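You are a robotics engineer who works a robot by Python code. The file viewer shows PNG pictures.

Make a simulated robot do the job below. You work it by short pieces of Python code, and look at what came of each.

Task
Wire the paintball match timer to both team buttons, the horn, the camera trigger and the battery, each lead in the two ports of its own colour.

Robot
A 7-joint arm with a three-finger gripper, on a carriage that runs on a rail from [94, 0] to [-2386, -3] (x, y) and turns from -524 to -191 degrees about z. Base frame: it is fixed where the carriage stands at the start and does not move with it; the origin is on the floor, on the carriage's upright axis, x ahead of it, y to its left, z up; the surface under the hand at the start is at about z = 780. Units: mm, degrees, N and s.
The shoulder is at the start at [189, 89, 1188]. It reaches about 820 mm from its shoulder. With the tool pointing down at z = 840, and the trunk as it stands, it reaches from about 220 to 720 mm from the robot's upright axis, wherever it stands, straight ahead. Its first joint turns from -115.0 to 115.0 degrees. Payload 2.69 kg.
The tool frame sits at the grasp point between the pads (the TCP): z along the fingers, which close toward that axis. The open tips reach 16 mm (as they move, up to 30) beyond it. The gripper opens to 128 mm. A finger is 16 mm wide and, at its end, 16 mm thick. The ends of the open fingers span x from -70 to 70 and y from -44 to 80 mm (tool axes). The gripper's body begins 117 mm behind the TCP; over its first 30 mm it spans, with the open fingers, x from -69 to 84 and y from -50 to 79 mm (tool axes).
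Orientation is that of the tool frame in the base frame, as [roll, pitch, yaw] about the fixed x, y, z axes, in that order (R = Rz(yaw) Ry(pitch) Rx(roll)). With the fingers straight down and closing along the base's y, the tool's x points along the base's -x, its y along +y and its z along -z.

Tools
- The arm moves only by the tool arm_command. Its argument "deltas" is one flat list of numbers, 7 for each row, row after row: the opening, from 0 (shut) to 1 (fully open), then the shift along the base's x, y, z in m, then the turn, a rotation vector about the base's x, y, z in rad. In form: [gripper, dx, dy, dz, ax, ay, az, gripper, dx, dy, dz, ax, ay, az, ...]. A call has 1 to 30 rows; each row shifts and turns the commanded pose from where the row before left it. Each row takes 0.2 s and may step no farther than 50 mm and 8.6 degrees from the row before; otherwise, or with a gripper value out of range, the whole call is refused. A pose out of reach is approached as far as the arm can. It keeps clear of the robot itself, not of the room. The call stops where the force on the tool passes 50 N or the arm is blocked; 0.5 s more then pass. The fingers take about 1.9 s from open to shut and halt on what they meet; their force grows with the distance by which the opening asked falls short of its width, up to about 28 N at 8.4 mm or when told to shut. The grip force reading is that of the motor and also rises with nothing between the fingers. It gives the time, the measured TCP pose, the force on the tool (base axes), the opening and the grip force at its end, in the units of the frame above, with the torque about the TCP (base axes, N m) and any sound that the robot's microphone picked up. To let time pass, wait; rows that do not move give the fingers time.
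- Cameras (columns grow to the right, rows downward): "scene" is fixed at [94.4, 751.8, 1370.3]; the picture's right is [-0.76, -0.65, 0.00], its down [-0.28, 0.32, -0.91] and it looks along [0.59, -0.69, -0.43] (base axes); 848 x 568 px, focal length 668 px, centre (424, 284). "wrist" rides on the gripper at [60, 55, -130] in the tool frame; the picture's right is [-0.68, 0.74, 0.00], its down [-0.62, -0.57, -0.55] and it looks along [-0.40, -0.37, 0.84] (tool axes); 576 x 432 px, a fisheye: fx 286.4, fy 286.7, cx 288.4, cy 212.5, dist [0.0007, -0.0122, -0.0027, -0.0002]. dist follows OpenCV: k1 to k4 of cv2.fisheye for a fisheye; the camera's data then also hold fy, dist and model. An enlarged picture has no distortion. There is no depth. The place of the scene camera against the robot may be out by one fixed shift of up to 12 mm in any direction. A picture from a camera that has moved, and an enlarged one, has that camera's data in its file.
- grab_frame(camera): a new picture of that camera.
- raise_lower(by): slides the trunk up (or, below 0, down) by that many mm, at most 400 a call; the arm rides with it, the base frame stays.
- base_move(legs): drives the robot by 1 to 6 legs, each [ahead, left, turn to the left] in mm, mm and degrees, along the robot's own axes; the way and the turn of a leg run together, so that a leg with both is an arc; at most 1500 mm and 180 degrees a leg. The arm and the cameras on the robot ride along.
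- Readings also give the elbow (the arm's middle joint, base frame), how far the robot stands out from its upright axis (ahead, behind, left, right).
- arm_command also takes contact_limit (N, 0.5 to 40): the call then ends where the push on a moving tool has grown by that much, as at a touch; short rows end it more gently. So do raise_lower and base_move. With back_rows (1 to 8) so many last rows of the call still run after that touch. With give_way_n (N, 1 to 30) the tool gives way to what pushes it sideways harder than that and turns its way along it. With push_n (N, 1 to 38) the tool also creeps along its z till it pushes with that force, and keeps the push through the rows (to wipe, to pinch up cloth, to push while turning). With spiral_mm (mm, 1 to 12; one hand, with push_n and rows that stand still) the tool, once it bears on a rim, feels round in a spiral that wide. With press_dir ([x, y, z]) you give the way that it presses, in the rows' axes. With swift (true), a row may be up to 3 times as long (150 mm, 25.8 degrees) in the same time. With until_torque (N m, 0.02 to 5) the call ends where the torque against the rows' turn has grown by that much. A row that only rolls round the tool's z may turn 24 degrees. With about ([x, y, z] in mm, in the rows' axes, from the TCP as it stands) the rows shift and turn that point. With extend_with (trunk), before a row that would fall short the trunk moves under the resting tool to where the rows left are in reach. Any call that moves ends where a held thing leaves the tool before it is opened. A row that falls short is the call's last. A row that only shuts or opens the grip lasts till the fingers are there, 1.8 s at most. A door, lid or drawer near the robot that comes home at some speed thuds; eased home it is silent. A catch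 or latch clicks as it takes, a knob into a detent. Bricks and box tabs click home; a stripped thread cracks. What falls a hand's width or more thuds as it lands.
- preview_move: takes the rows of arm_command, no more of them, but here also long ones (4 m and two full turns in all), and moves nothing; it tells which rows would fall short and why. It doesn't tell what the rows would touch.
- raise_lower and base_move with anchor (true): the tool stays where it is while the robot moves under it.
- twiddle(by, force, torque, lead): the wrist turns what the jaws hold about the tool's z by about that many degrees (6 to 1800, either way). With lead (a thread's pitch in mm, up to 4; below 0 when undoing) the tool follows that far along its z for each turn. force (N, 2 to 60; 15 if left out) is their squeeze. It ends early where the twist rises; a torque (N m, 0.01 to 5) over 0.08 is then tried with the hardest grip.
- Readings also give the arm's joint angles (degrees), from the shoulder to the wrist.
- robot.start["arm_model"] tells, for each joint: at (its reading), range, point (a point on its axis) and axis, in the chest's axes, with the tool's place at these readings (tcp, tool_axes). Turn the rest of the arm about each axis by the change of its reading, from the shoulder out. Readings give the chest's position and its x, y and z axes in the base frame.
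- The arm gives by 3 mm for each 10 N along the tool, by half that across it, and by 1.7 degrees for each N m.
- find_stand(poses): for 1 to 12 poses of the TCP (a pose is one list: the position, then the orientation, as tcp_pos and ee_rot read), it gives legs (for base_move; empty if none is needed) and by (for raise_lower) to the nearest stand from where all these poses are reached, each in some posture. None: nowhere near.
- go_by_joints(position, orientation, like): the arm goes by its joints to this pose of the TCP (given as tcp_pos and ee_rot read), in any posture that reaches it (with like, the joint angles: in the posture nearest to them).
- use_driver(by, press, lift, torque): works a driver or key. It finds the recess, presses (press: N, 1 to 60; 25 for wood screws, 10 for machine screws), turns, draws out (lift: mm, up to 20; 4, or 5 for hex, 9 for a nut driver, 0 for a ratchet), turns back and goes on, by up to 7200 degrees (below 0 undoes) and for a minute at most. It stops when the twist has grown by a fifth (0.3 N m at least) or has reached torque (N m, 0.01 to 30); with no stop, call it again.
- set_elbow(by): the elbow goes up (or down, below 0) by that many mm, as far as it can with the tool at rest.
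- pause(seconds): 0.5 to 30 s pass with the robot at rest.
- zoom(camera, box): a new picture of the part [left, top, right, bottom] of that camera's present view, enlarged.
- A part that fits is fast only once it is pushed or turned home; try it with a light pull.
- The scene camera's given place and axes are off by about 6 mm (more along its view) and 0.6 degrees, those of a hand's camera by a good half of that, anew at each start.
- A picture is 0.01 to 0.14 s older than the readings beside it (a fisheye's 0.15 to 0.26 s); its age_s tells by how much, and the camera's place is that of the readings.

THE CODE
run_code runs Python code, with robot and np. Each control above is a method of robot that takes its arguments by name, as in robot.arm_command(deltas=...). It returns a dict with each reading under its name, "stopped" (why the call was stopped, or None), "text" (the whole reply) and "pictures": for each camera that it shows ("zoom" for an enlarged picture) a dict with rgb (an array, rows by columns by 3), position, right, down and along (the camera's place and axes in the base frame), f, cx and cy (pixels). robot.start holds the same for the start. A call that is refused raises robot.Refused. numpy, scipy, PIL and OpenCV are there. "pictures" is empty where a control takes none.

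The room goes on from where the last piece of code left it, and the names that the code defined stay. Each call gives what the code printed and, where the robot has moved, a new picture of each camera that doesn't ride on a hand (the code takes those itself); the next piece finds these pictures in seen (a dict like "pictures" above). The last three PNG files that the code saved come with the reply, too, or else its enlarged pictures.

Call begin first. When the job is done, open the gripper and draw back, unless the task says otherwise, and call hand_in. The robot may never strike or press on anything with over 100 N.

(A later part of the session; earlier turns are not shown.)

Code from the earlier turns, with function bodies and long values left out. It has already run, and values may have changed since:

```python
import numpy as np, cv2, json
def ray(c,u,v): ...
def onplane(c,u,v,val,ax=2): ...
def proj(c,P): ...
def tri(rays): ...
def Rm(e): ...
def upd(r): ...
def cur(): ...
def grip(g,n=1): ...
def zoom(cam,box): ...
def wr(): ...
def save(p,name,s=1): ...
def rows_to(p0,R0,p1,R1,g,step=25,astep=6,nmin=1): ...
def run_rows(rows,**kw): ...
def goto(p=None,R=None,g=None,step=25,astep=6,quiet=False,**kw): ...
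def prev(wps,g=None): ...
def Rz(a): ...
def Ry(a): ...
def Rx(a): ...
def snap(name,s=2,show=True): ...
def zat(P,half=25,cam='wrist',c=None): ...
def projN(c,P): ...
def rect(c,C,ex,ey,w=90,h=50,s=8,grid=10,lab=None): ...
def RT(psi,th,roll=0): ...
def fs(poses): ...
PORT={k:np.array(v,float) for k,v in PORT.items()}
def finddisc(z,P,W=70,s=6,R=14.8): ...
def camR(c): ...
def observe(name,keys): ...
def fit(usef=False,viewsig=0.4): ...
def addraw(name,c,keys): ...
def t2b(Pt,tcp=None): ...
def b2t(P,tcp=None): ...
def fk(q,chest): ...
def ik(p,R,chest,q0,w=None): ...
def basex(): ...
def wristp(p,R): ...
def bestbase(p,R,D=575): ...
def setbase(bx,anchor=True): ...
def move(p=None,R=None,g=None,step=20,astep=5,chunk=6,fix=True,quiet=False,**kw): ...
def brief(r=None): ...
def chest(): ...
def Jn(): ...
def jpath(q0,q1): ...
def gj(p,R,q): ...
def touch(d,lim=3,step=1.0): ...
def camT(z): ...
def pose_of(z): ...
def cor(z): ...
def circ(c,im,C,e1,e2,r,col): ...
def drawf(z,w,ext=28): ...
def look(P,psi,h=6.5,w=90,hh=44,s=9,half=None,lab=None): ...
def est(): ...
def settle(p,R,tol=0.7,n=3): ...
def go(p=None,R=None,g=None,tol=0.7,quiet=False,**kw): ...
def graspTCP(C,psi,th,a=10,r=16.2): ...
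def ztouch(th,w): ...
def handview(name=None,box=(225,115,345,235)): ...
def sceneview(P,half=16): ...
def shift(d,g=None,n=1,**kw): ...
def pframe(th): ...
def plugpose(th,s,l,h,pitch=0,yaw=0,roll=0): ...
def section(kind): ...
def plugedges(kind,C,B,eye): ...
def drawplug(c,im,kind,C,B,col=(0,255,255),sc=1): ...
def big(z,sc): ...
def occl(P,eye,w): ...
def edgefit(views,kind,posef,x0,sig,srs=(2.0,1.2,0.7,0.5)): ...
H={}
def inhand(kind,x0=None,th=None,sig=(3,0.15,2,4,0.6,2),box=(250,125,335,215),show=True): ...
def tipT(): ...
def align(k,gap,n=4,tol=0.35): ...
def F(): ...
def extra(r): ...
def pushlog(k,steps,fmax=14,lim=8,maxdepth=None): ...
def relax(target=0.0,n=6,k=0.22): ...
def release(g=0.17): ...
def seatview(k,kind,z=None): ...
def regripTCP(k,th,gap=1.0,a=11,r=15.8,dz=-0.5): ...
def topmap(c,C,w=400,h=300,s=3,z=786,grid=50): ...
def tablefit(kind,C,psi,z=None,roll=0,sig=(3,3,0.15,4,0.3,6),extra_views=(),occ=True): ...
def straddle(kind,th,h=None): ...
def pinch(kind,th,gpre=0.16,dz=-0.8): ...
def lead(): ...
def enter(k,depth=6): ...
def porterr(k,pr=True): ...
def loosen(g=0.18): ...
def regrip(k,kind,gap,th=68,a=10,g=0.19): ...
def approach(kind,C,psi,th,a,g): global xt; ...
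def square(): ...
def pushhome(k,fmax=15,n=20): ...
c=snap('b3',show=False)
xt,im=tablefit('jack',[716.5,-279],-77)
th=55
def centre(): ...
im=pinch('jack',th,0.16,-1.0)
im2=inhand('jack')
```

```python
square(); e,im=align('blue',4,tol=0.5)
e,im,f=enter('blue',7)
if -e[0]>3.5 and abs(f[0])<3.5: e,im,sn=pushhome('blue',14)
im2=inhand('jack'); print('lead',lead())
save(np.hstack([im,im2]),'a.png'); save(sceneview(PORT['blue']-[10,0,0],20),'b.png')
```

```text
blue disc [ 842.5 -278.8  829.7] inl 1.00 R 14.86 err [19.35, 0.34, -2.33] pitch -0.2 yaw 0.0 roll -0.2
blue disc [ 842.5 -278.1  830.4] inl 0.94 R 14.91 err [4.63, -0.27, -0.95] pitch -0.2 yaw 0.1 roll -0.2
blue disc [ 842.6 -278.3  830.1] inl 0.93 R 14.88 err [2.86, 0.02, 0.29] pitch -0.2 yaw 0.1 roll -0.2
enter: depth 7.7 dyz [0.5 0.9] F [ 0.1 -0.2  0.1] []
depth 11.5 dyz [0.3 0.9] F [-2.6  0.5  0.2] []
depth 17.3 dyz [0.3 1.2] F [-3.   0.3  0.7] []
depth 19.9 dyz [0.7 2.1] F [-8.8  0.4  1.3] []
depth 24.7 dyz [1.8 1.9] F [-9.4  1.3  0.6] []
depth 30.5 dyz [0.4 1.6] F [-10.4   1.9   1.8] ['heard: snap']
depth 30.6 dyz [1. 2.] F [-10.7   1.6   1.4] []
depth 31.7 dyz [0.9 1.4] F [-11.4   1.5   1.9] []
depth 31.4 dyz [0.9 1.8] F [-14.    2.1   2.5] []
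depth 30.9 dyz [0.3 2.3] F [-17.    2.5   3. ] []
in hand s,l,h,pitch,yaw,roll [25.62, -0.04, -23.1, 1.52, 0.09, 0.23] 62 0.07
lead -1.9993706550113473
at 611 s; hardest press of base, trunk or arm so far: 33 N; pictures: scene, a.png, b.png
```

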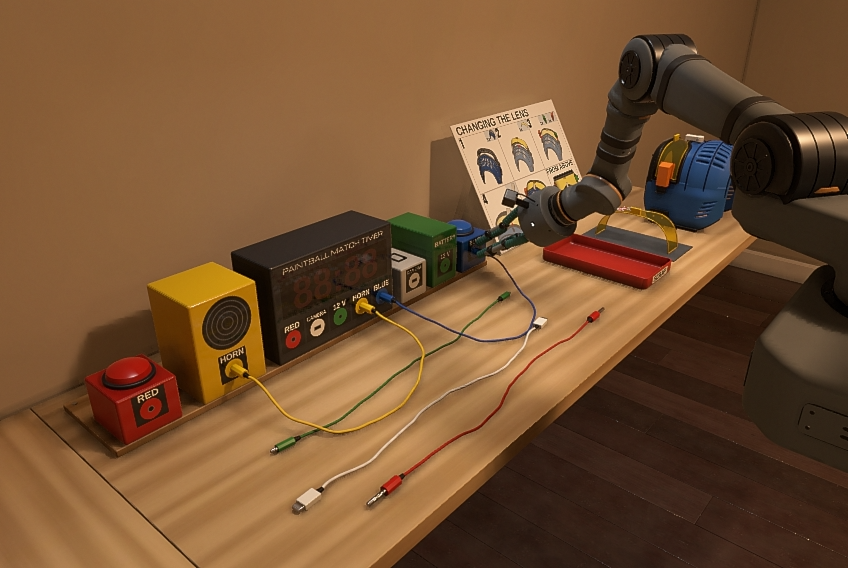

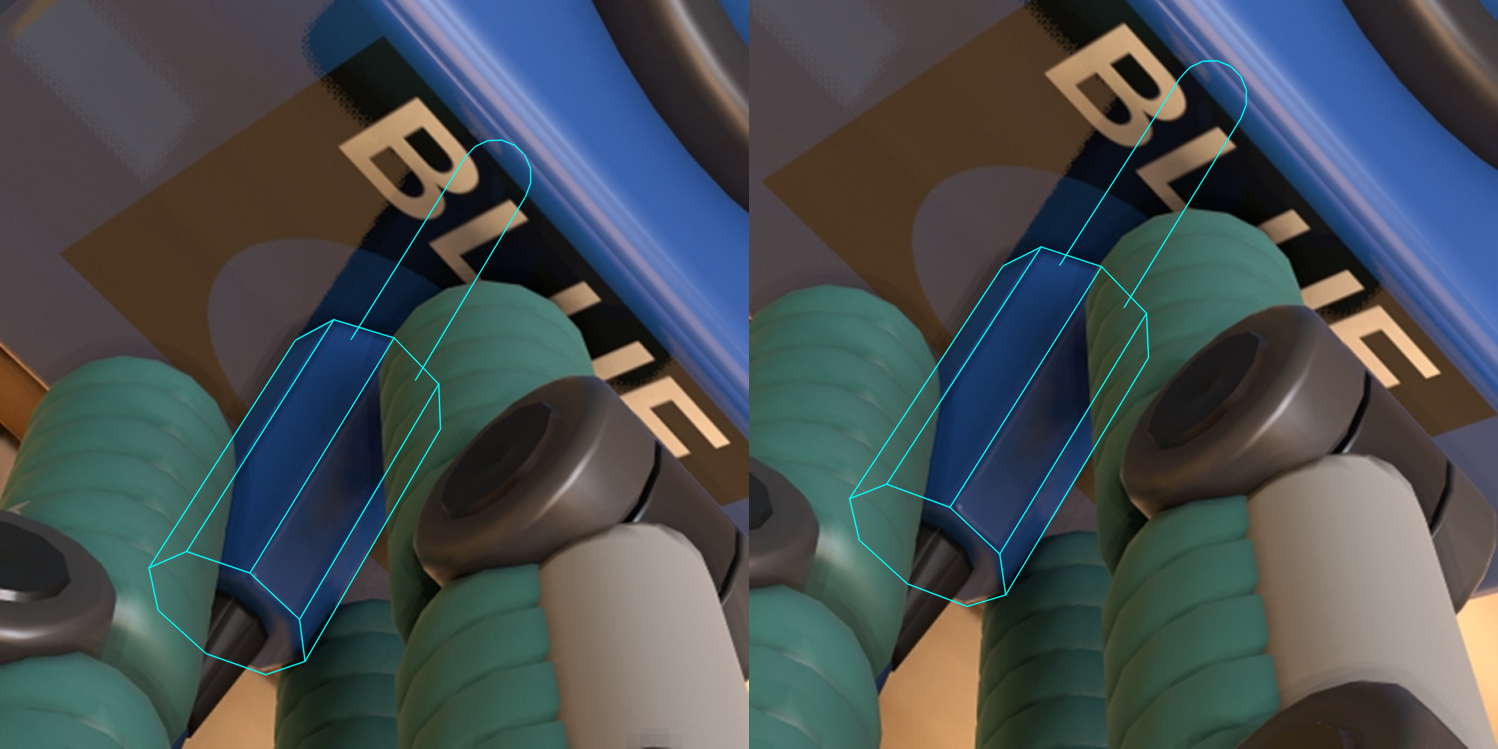

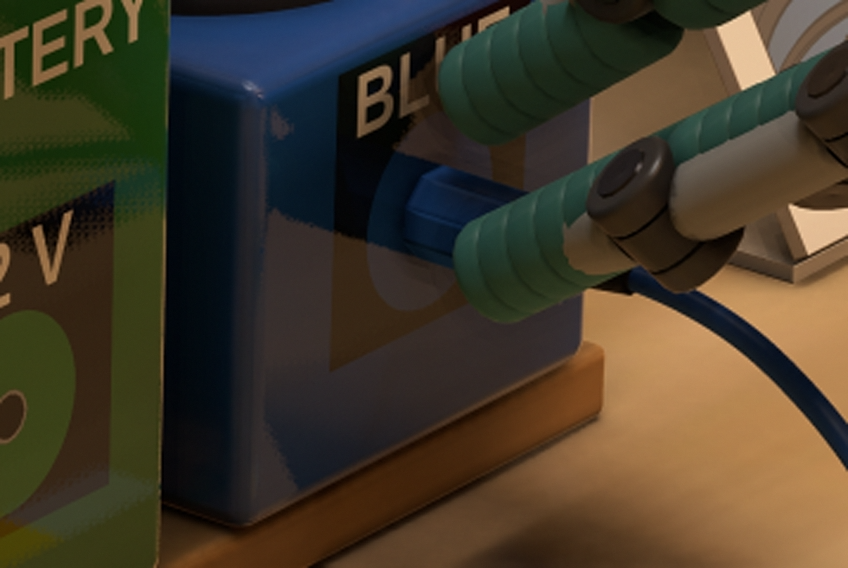

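```python
print(relax(-1)); release()
save(seatview('blue','jack'),'c.png')
move([720,-270,900],RT(0,55),fix=False)
move([715,-200,875],RT(-85,54),g=0.45,fix=False); F()
xt,im=tablefit('dc',[727.5,-220],-87); save(im,'a.png')
im,z=look(xt[:2],xt[3],5.5,w=70,hh=36,s=12); save(im,'b.png')
```

```text
[-1.7 -1.  -1.9]
opened 21.6 [-1.22, 0.37, -0.05]
[0.2 0.  0.1]
blue disc inl 0.24 gap,pitch,yaw,roll [-0.01, -0.6, 1.21, -1.08] 102 0.12
t 624.1 pos [720.6, -269.3, 897.9] rot [124.7, -0.1, 89.8] F [-0.6, 0.8, 0.8] w 27.6 gf 0.1 J [24, 18, 57, 119, -27, -61, 110] bx 54
t 628.7 pos [716.3, -200.1, 875.5] rot [126.3, 0.5, 5.1] F [-0.1, 0.3, 0.1] w 57.5 gf 0.0 J [-16, 18, 71, 78, 124, -66, 69] bx 54
on table x,y,h,psi,pitch,roll [727.3, -218.7, 5.5, -85.8, -0.0, 0.7] 14 0.05
at 629 s; hardest press of base, trunk or arm so far: 33 N; pictures: scene, c.png, a.png, b.png
```

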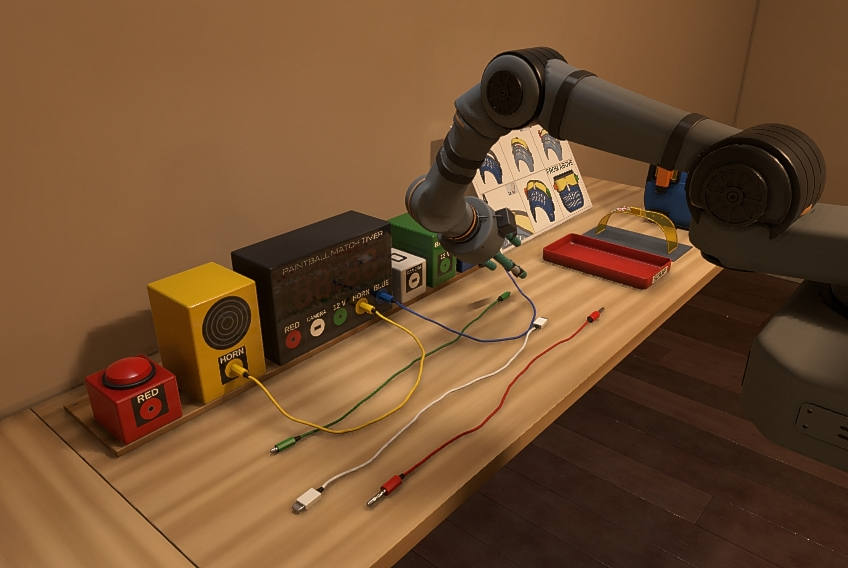

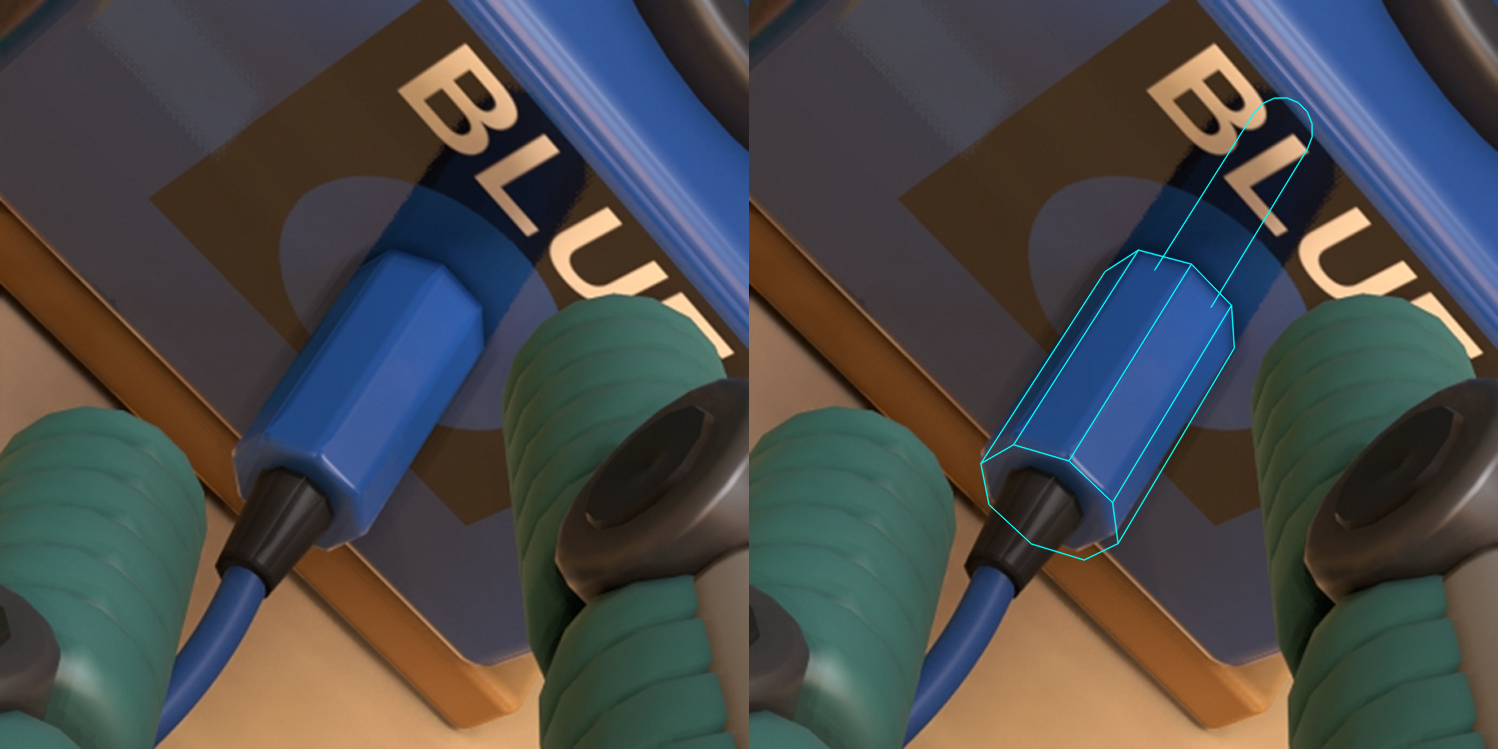

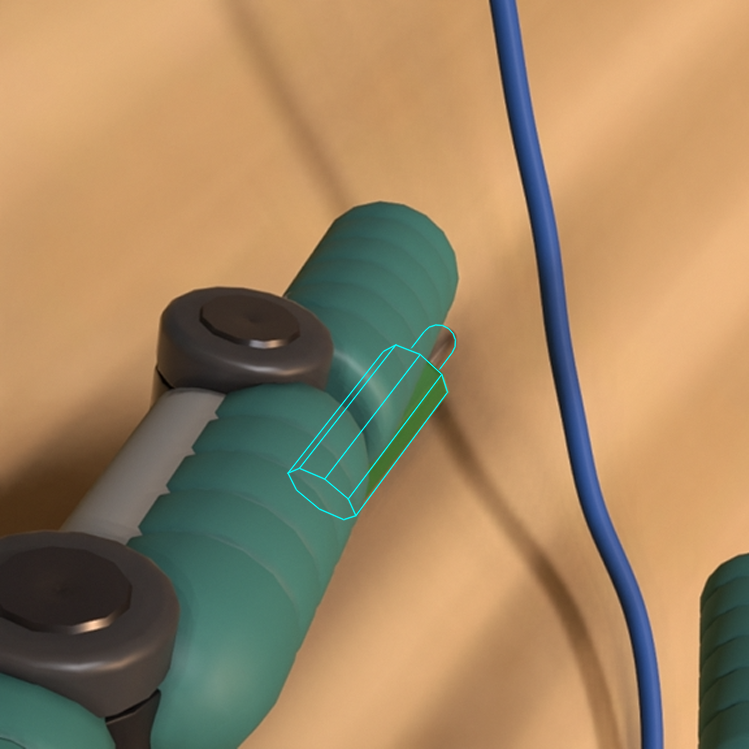

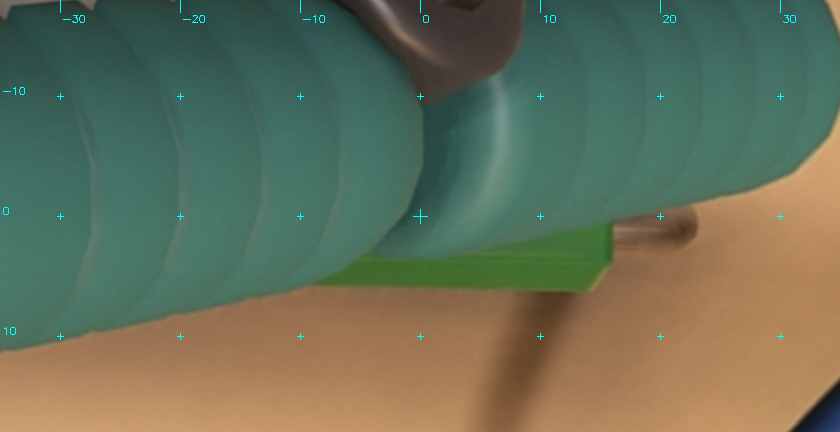

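```python
move([728,-215,860],RT(-86,50),g=0.55,fix=False); F()
xt,im=tablefit('dc',xt[:2],xt[3]); im1,z=look(xt[:2],xt[3],5.5,w=70,hh=36,s=12); save(im1,'b.png')
th=50
save(approach('dc',xt[:2],xt[3],th,6.5,0.17),'a.png')
```

```text
t 630.1 pos [728.6, -213.9, 860.8] rot [129.8, -0.1, 3.7] F [0.2, -0.1, -0.5] w 70.4 gf 0.0 J [-13, 17, 74, 71, 127, -64, 63] bx 54
on table x,y,h,psi,pitch,roll [728.7, -218.0, 5.5, -86.6, 0.0, 0.7] 106 0.09
on table x,y,h,psi,pitch,roll [728.6, -218.0, 5.5, -86.6, 0.0, 0.8] 108 0.09
on table x,y,h,psi,pitch,roll [727.5, -218.3, 5.5, -86.9, -0.0, 2.7] 58 0.09
t 637.4 pos [726.5, -195.3, 814.9] rot [130.0, 0.0, 3.2] F [-0.17, -0.04, 0.22] w 21.2 gf 0.0 J [-13, 15, 82, 65, 129, -64, 65] bx 54
in hand s,l,h,pitch,yaw,roll [22.3, 0.47, -28.57, -0.04, -0.39, 1.49] 81 0.08
a = 7.4
at 637 s; hardest press of base, trunk or arm so far: 33 N; pictures: scene, b.png, a.png
```

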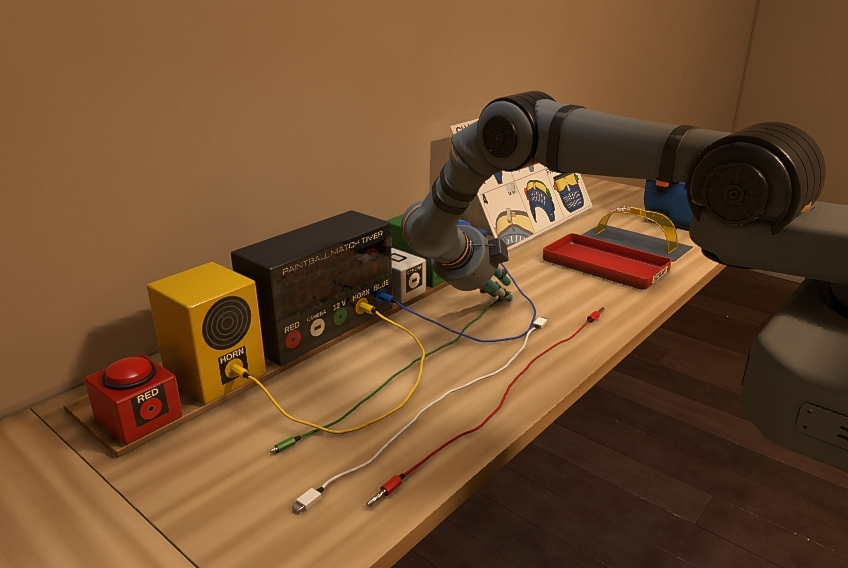

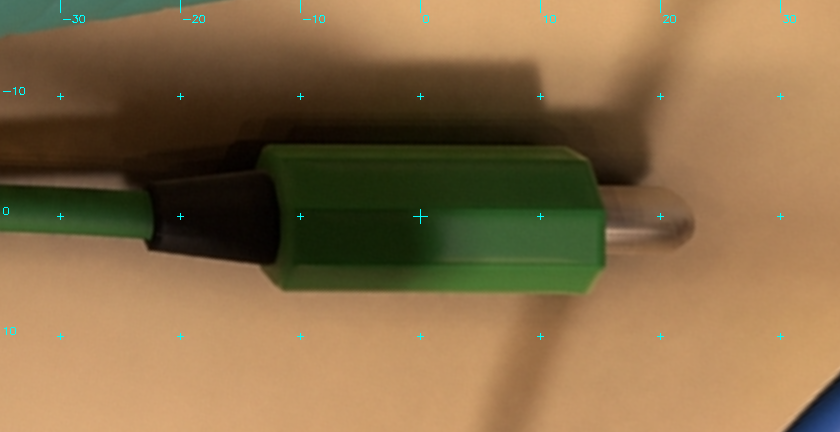

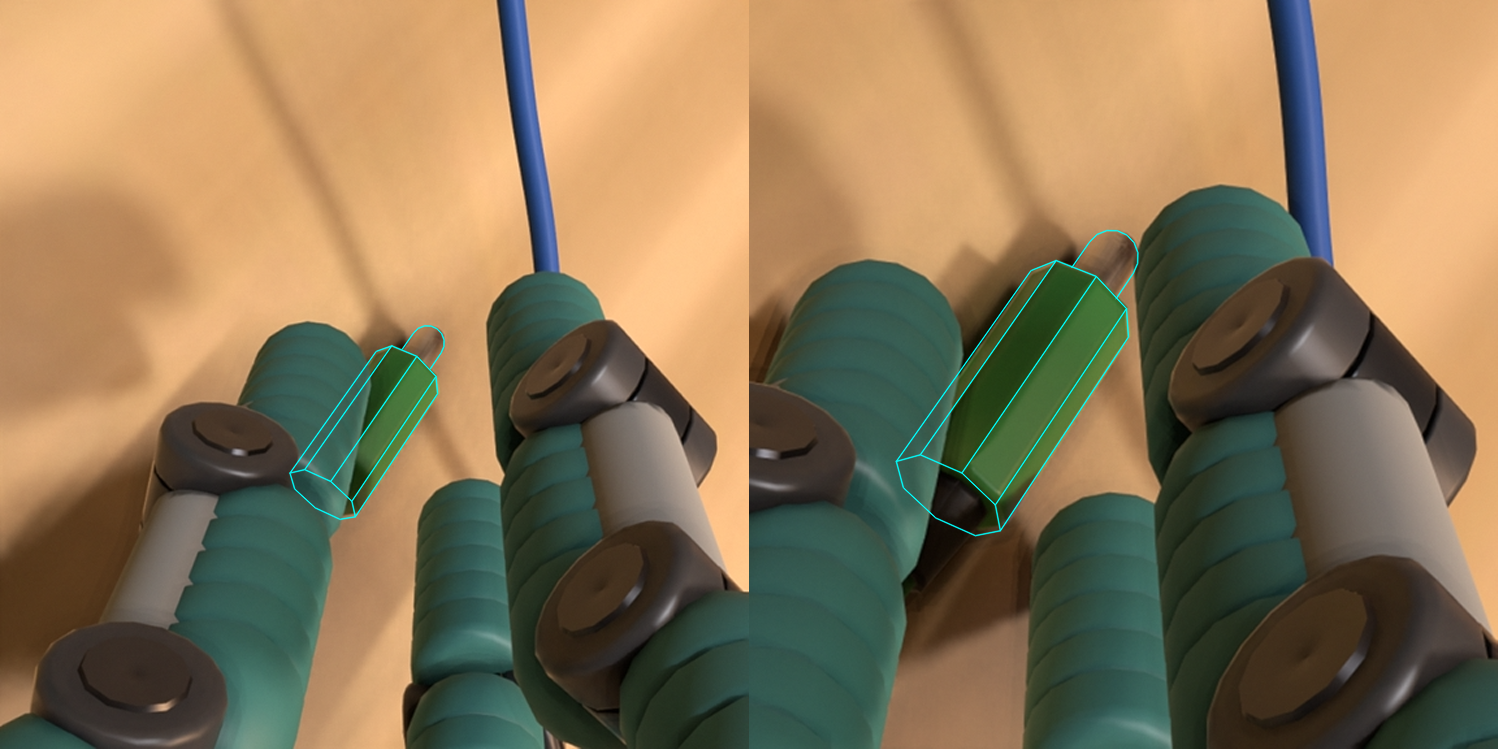

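```python
centre()
im=pinch('dc',th,0.135,-1.0); print('lead',lead()); save(im,'a.png')
shift([0,-10,35],n=5); shift([0,-60,10],n=10); print(F())
s1=zoom('scene',[220,340,460,500])
shift([0,-50,0],n=10); print(F())
s2=zoom('scene',[220,340,460,500])
save(np.hstack([s1['rgb'],s2['rgb']]),'b.png'); brief()
```

```text
touch True [727.1, -195.9, 811.9] [1.0, 0.2, 1.9]
[-0.3  0.3 -0.3] 17.2
[ 0.4 -0.3 -0.3] 13.4 27.3
w 13.4
in hand s,l,h,pitch,yaw,roll [22.94, -0.0, -25.2, -0.8, -0.64, 0.12] 50 0.09
lead 0.09570030326973011
[ 0.3 -0.3 -0.3]
[-0.2  0.2 -0.1]
t 658.8 pos [727.2, -315.4, 870.5] rot [130.0, 0.0, 3.2] F [-0.16, 0.16, -0.09] w 13.4 gf 27.7 J [-5, 19, 73, 68, 122, -58, 54] bx 54
at 659 s; hardest press of base, trunk or arm so far: 33 N; pictures: scene, a.png, b.png
```

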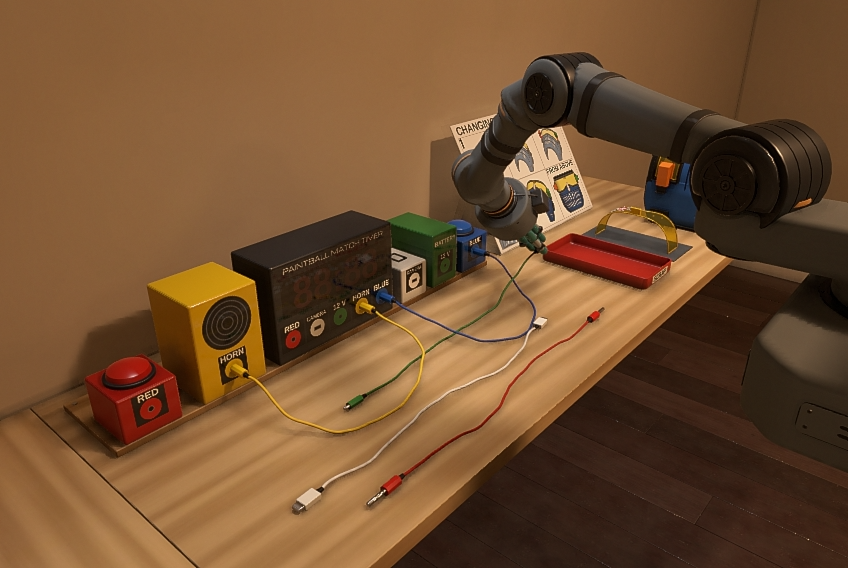

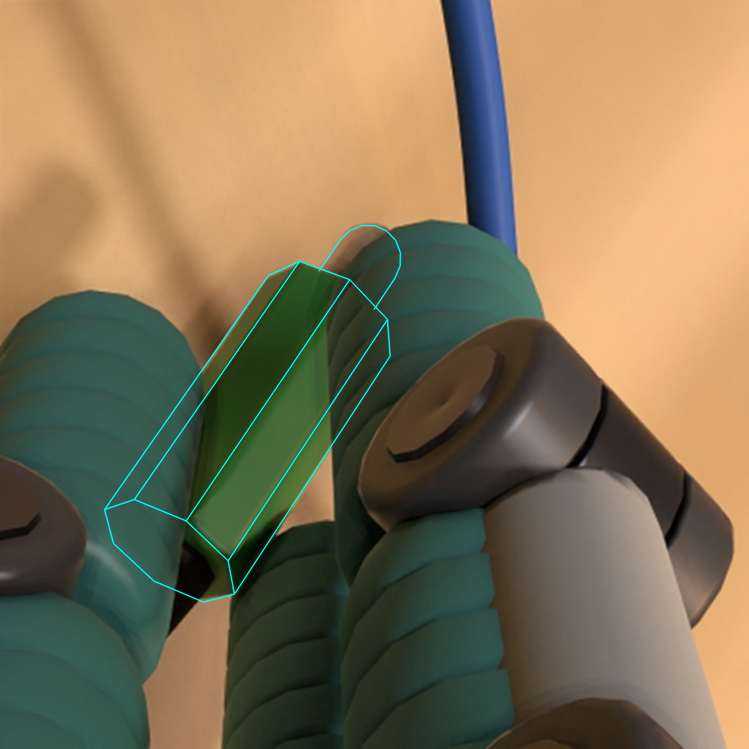

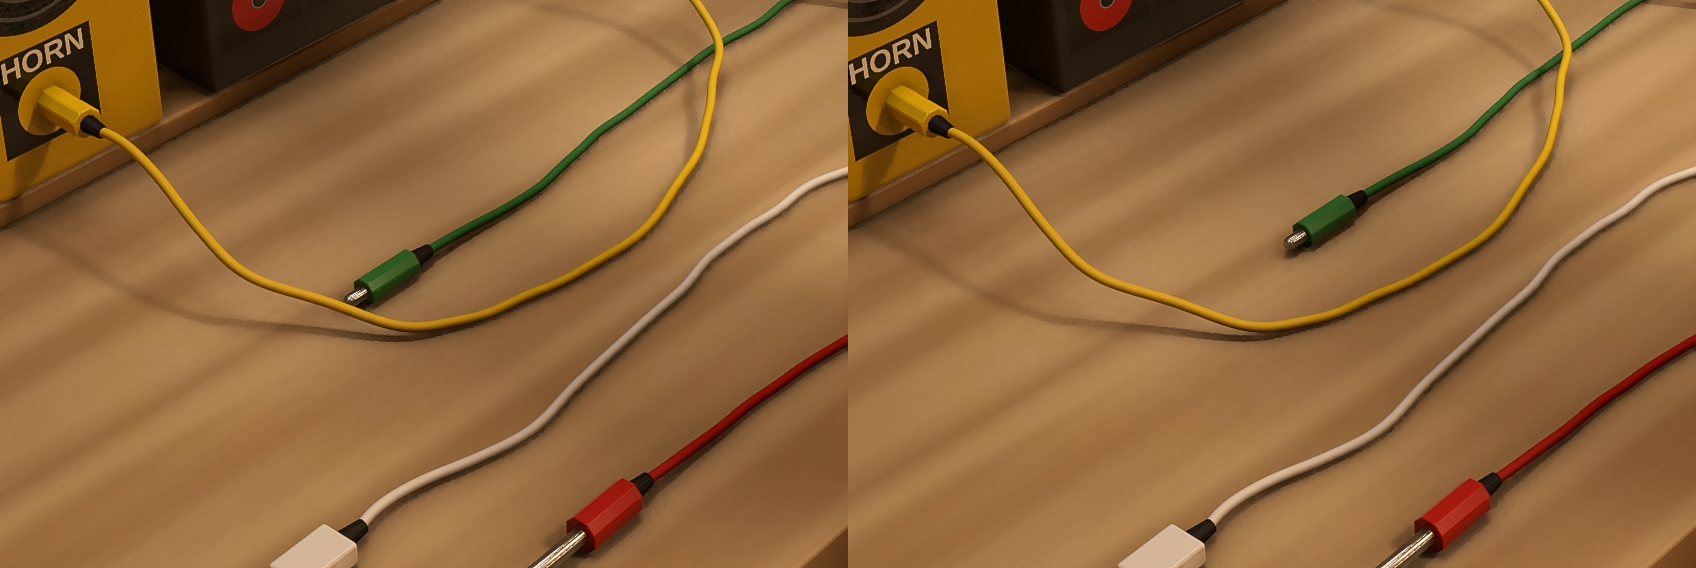

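```python
move([740,-315,880],RT(-30,th),fix=False,step=10,astep=4)
move([755,-230,880],RT(0,th),fix=False,step=10,astep=4)
go([775,-182,857],RT(0,th),step=10,astep=4)
im2=inhand('dc'); square(); e,im=align('bat',4,tol=0.4)
save(np.hstack([im2,im]),'a.png'); save(sceneview(PORT['bat']-[10,0,0],20),'b.png')
```

```text
t 665.4 pos [740.7, -315.4, 878.0] rot [129.9, -0.1, 60.0] F [-0.3, 0.3, 0.0] w 13.4 gf 28.2 J [2, 34, 59, 109, 4, -44, 104] bx 54
t 668.2 pos [754.4, -230.7, 880.9] rot [130.0, 0.4, 89.7] F [0.2, 0.3, 0.2] w 13.4 gf 27.2 J [11, 25, 58, 112, -28, -49, 111] bx 54
t 674.5 pos [775.9, -182.3, 858.7] rot [130.1, -0.1, 90.2] F [0.19, -0.04, -0.4] w 13.4 gf 27.6 J [5, 24, 62, 110, -21, -51, 109] bx 54
in hand s,l,h,pitch,yaw,roll [22.98, -0.01, -24.72, -1.02, -0.66, 0.47] 46 0.08
bat disc [ 843.6 -181.6  830.3] inl 1.00 R 14.85 err [21.69, 0.17, -2.79] pitch -0.0 yaw 0.0 roll 1.0
bat disc [ 843.5 -181.1  830. ] inl 0.75 R 14.84 err [5.0, -0.26, 0.12] pitch 0.0 yaw -0.0 roll 1.0
at 680 s; hardest press of base, trunk or arm so far: 33 N; pictures: scene, a.png, b.png
```

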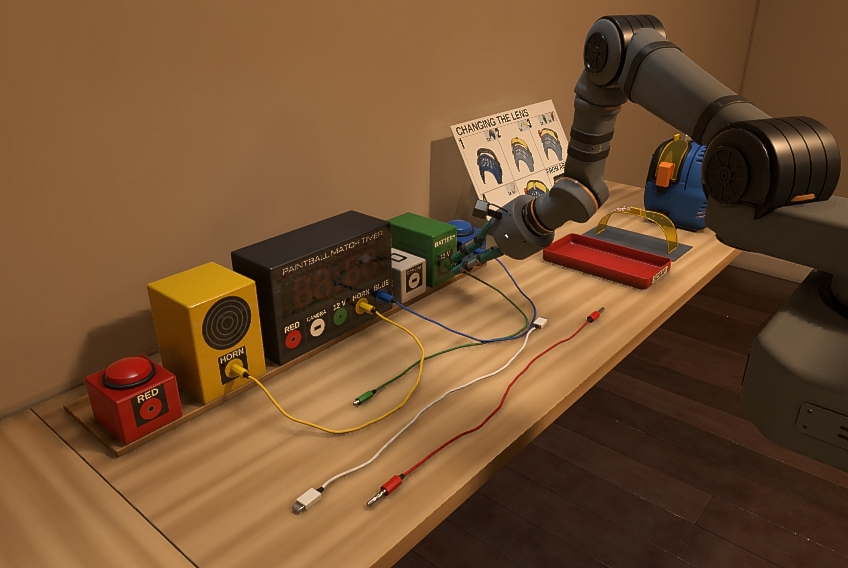

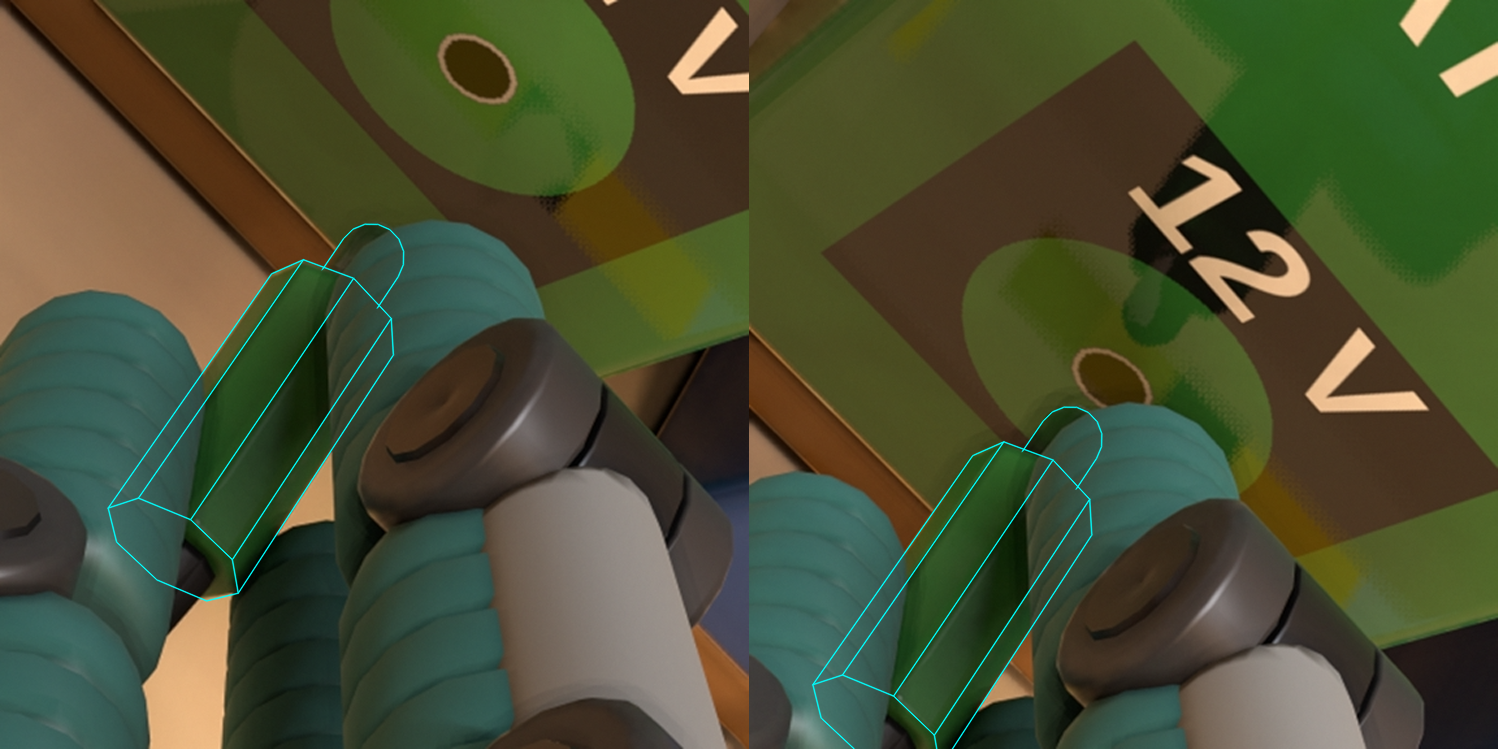

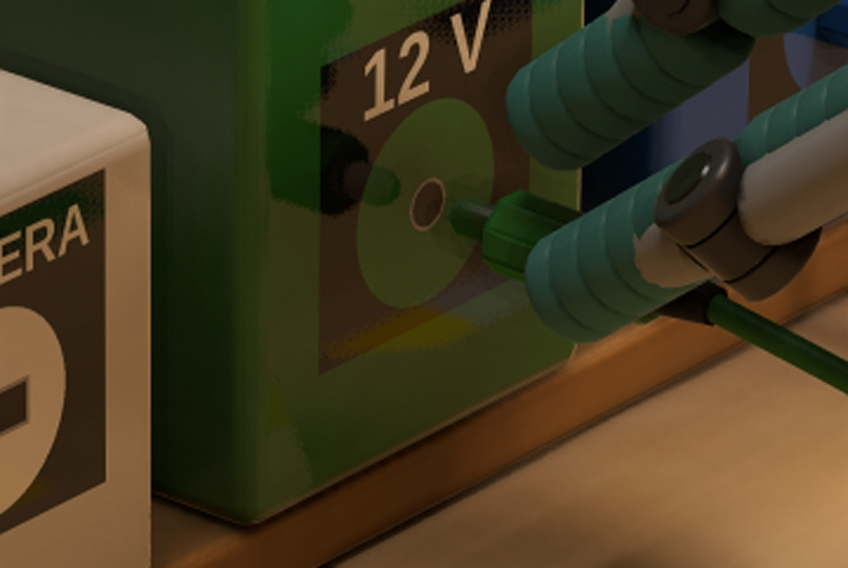

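```python
e,im,f=enter('bat',3.5)
s1=sceneview(PORT['bat']-[10,0,0],20)
if -e[0]>2 and abs(f[0])<3.5: e,im,sn=pushhome('bat',14)
im2=inhand('dc'); print('lead',lead())
save(np.hstack([im,im2]),'a.png'); save(np.hstack([s1['rgb'],sceneview(PORT['bat']-[10,0,0],20)['rgb']]),'b.png')
```

```text
enter: depth 2.3 dyz [0.4 0.2] F [-3.3 -0.6 -1. ] []
depth 5.3 dyz [0.8 0.9] F [-9.3  0.2  0.9] []
depth 8.8 dyz [-0.4  0.7] F [-8.4 -0.1  0.9] ['heard: snap']
depth 8.9 dyz [-1.3  0.8] F [-8.8  0.7 -0.7] []
depth 9.6 dyz [-0.5  0.5] F [-9.4 -0.1  0.8] []
depth 10.0 dyz [-0.  -0.2] F [-12.1   0.8   1.1] []
depth 10.0 dyz [-0.1 -0.2] F [-13.3   1.9   1.4] []
depth 9.9 dyz [-0.   0.4] F [-16.2   2.6   2. ] []
in hand s,l,h,pitch,yaw,roll [22.94, -0.02, -24.83, -1.5, -0.65, 1.61] 48 0.06
lead 0.10281880906536855
at 706 s; hardest press of base, trunk or arm so far: 33 N; pictures: scene, a.png, b.png
```

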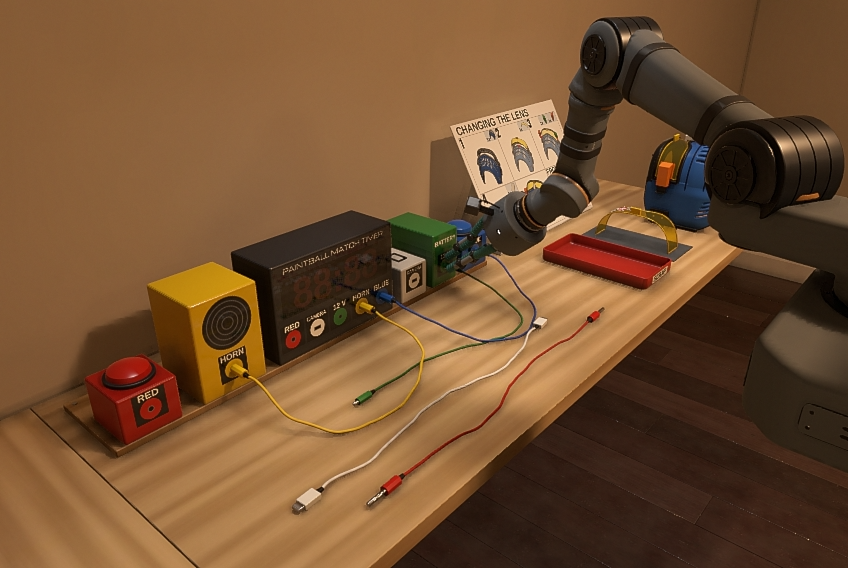

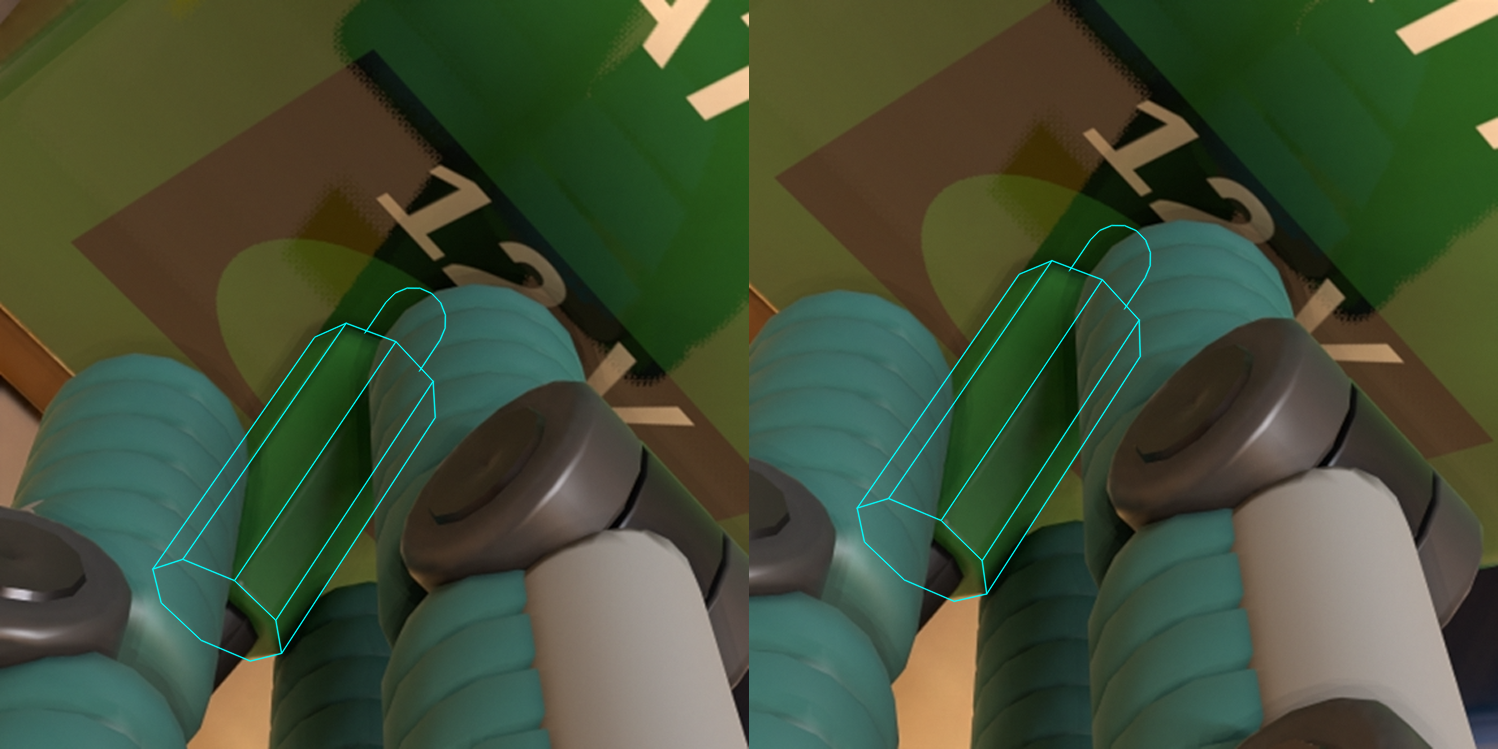

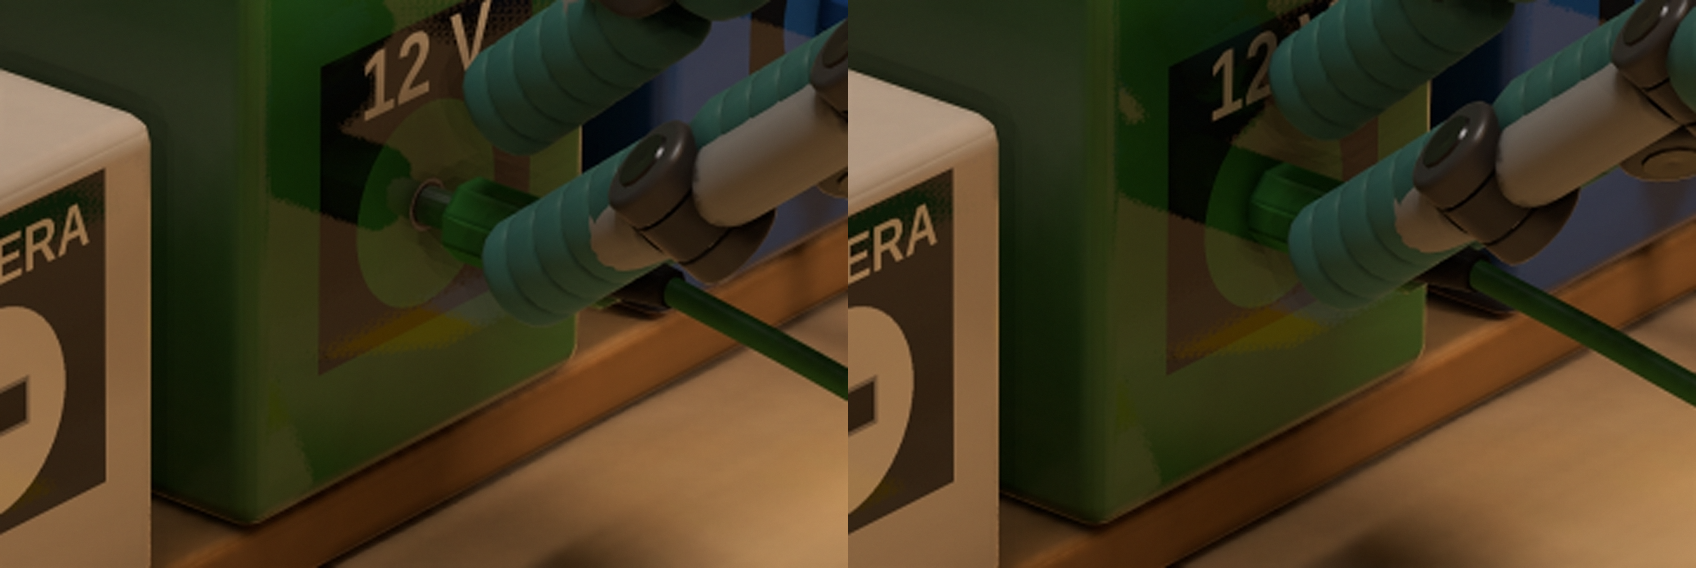

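```python
print(relax(0)); release(0.14)
save(seatview('bat','dc'),'c.png')
move([740,-182,905],RT(0,52),fix=False)
move([700,100,900],RT(30,52),fix=False)
move([680,205,870],RT(92,50),g=0.55,fix=False); F()
c=snap('g2',show=False); z=zat([680,215,786],120,c=cor(c))
save(rect(cor(z),[680,215,785],[0,-1,0],[-1,0,0],200,140,6,20),'b.png')
```

```text
[-2.2 -1.4 -2.3]
opened 17.2 [-1.54, 0.4, 0.09]
[-0.1 -0.  -0.3]
bat disc inl 0.23 gap,pitch,yaw,roll [0.56, 0.0, -0.24, 5.24] 94 0.14
t 721.0 pos [741.1, -180.5, 905.8] rot [127.8, -0.3, 89.9] F [-0.7, 0.6, -0.2] w 28.2 gf 0.0 J [5, 28, 53, 124, -20, -57, 108] bx 54
t 725.7 pos [700.1, 100.3, 897.4] rot [128.4, -0.2, 120.0] F [0.2, -0.1, 0.1] w 28.2 gf 0.1 J [-13, 23, 53, 137, -17, -70, 102] bx 54
t 729.6 pos [681.0, 204.8, 872.0] rot [130.0, 0.0, -177.5] F [0.0, -0.2, 1.6] w 70.2 gf 0.1 J [3, -3, 67, 85, -95, -66, 142] bx 54
at 730 s; hardest press of base, trunk or arm so far: 33 N; pictures: scene, c.png, b.png
```

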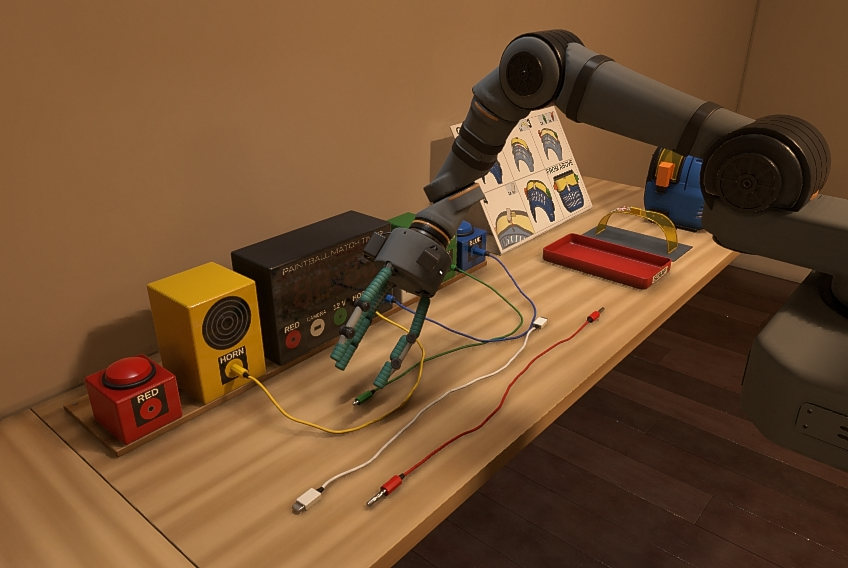

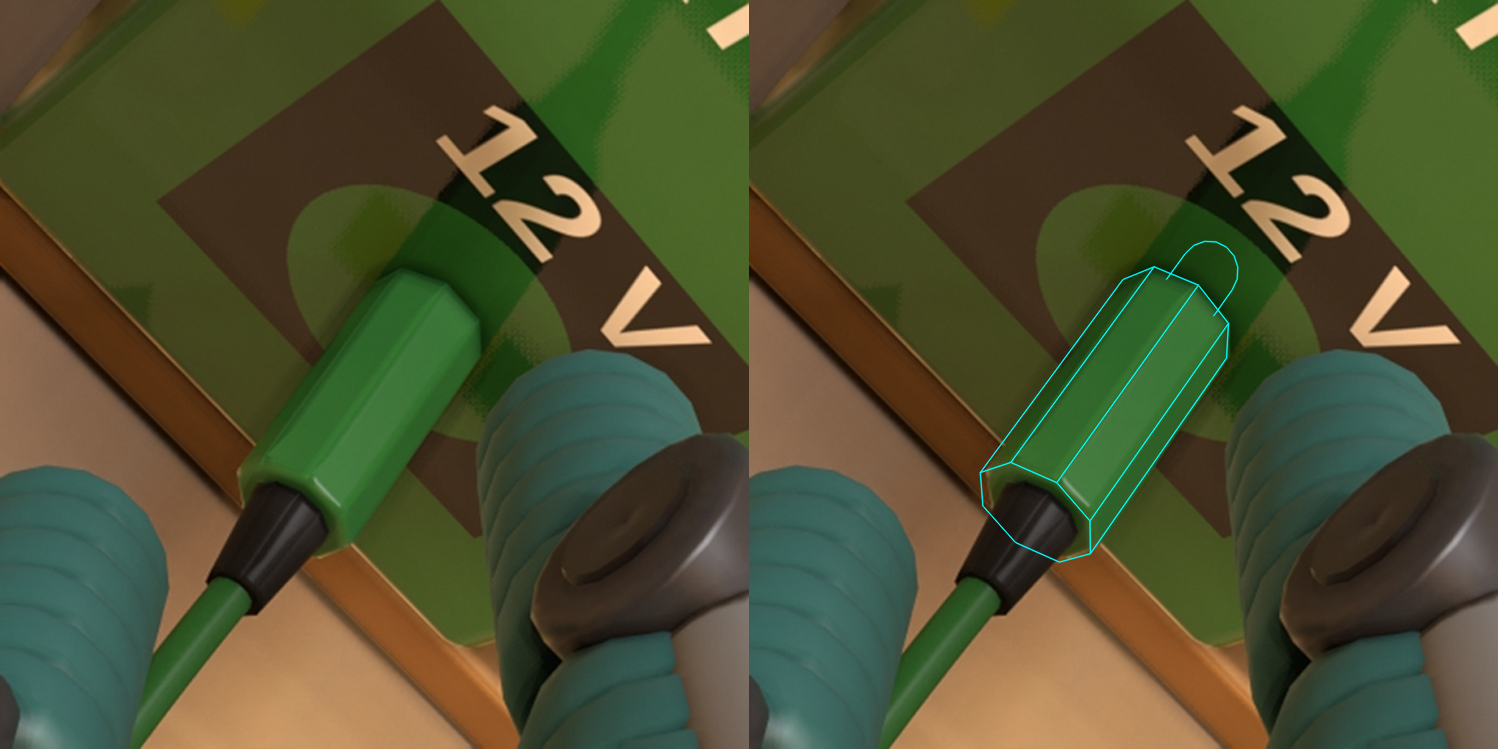

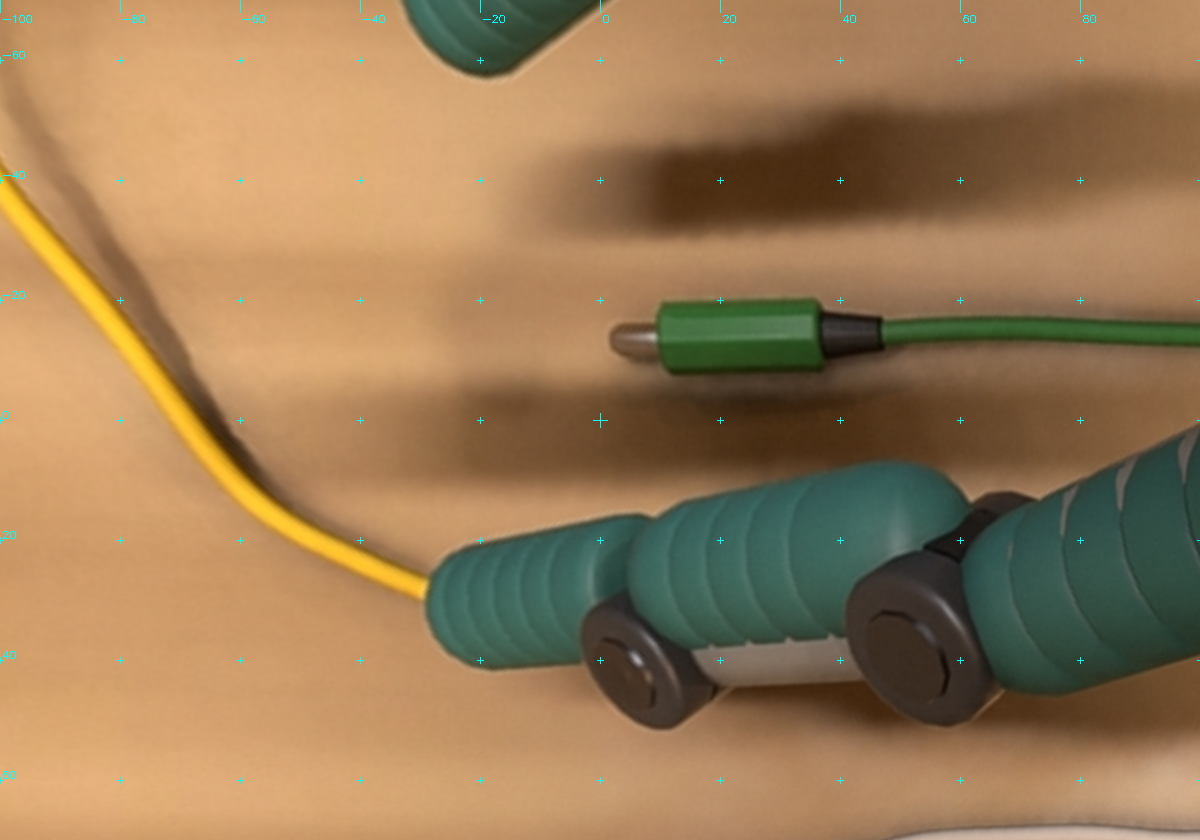

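```python
th=52
save(approach('dc',[693,191.5],91.5,th,6.8,0.17),'a.png'); save(sceneview([*xt[:2],790],22),'b.png')
```

```text
on table x,y,h,psi,pitch,roll [693.5, 190.4, 5.5, 91.2, 0.0, 3.6] 99 0.11
on table x,y,h,psi,pitch,roll [693.1, 191.7, 5.5, 91.3, 0.0, 49.0] 53 0.07
t 738.0 pos [696.1, 165.9, 814.7] rot [127.9, 0.1, -178.8] F [-0.17, 0.08, -0.02] w 21.6 gf 0.0 J [6, -1, 80, 72, -95, -70, 142] bx 54
in hand s,l,h,pitch,yaw,roll [23.03, 1.12, -28.23, -0.01, 0.13, 2.12] 84 0.09
a = 7.5
at 738 s; hardest press of base, trunk or arm so far: 33 N; pictures: scene, a.png, b.png
```

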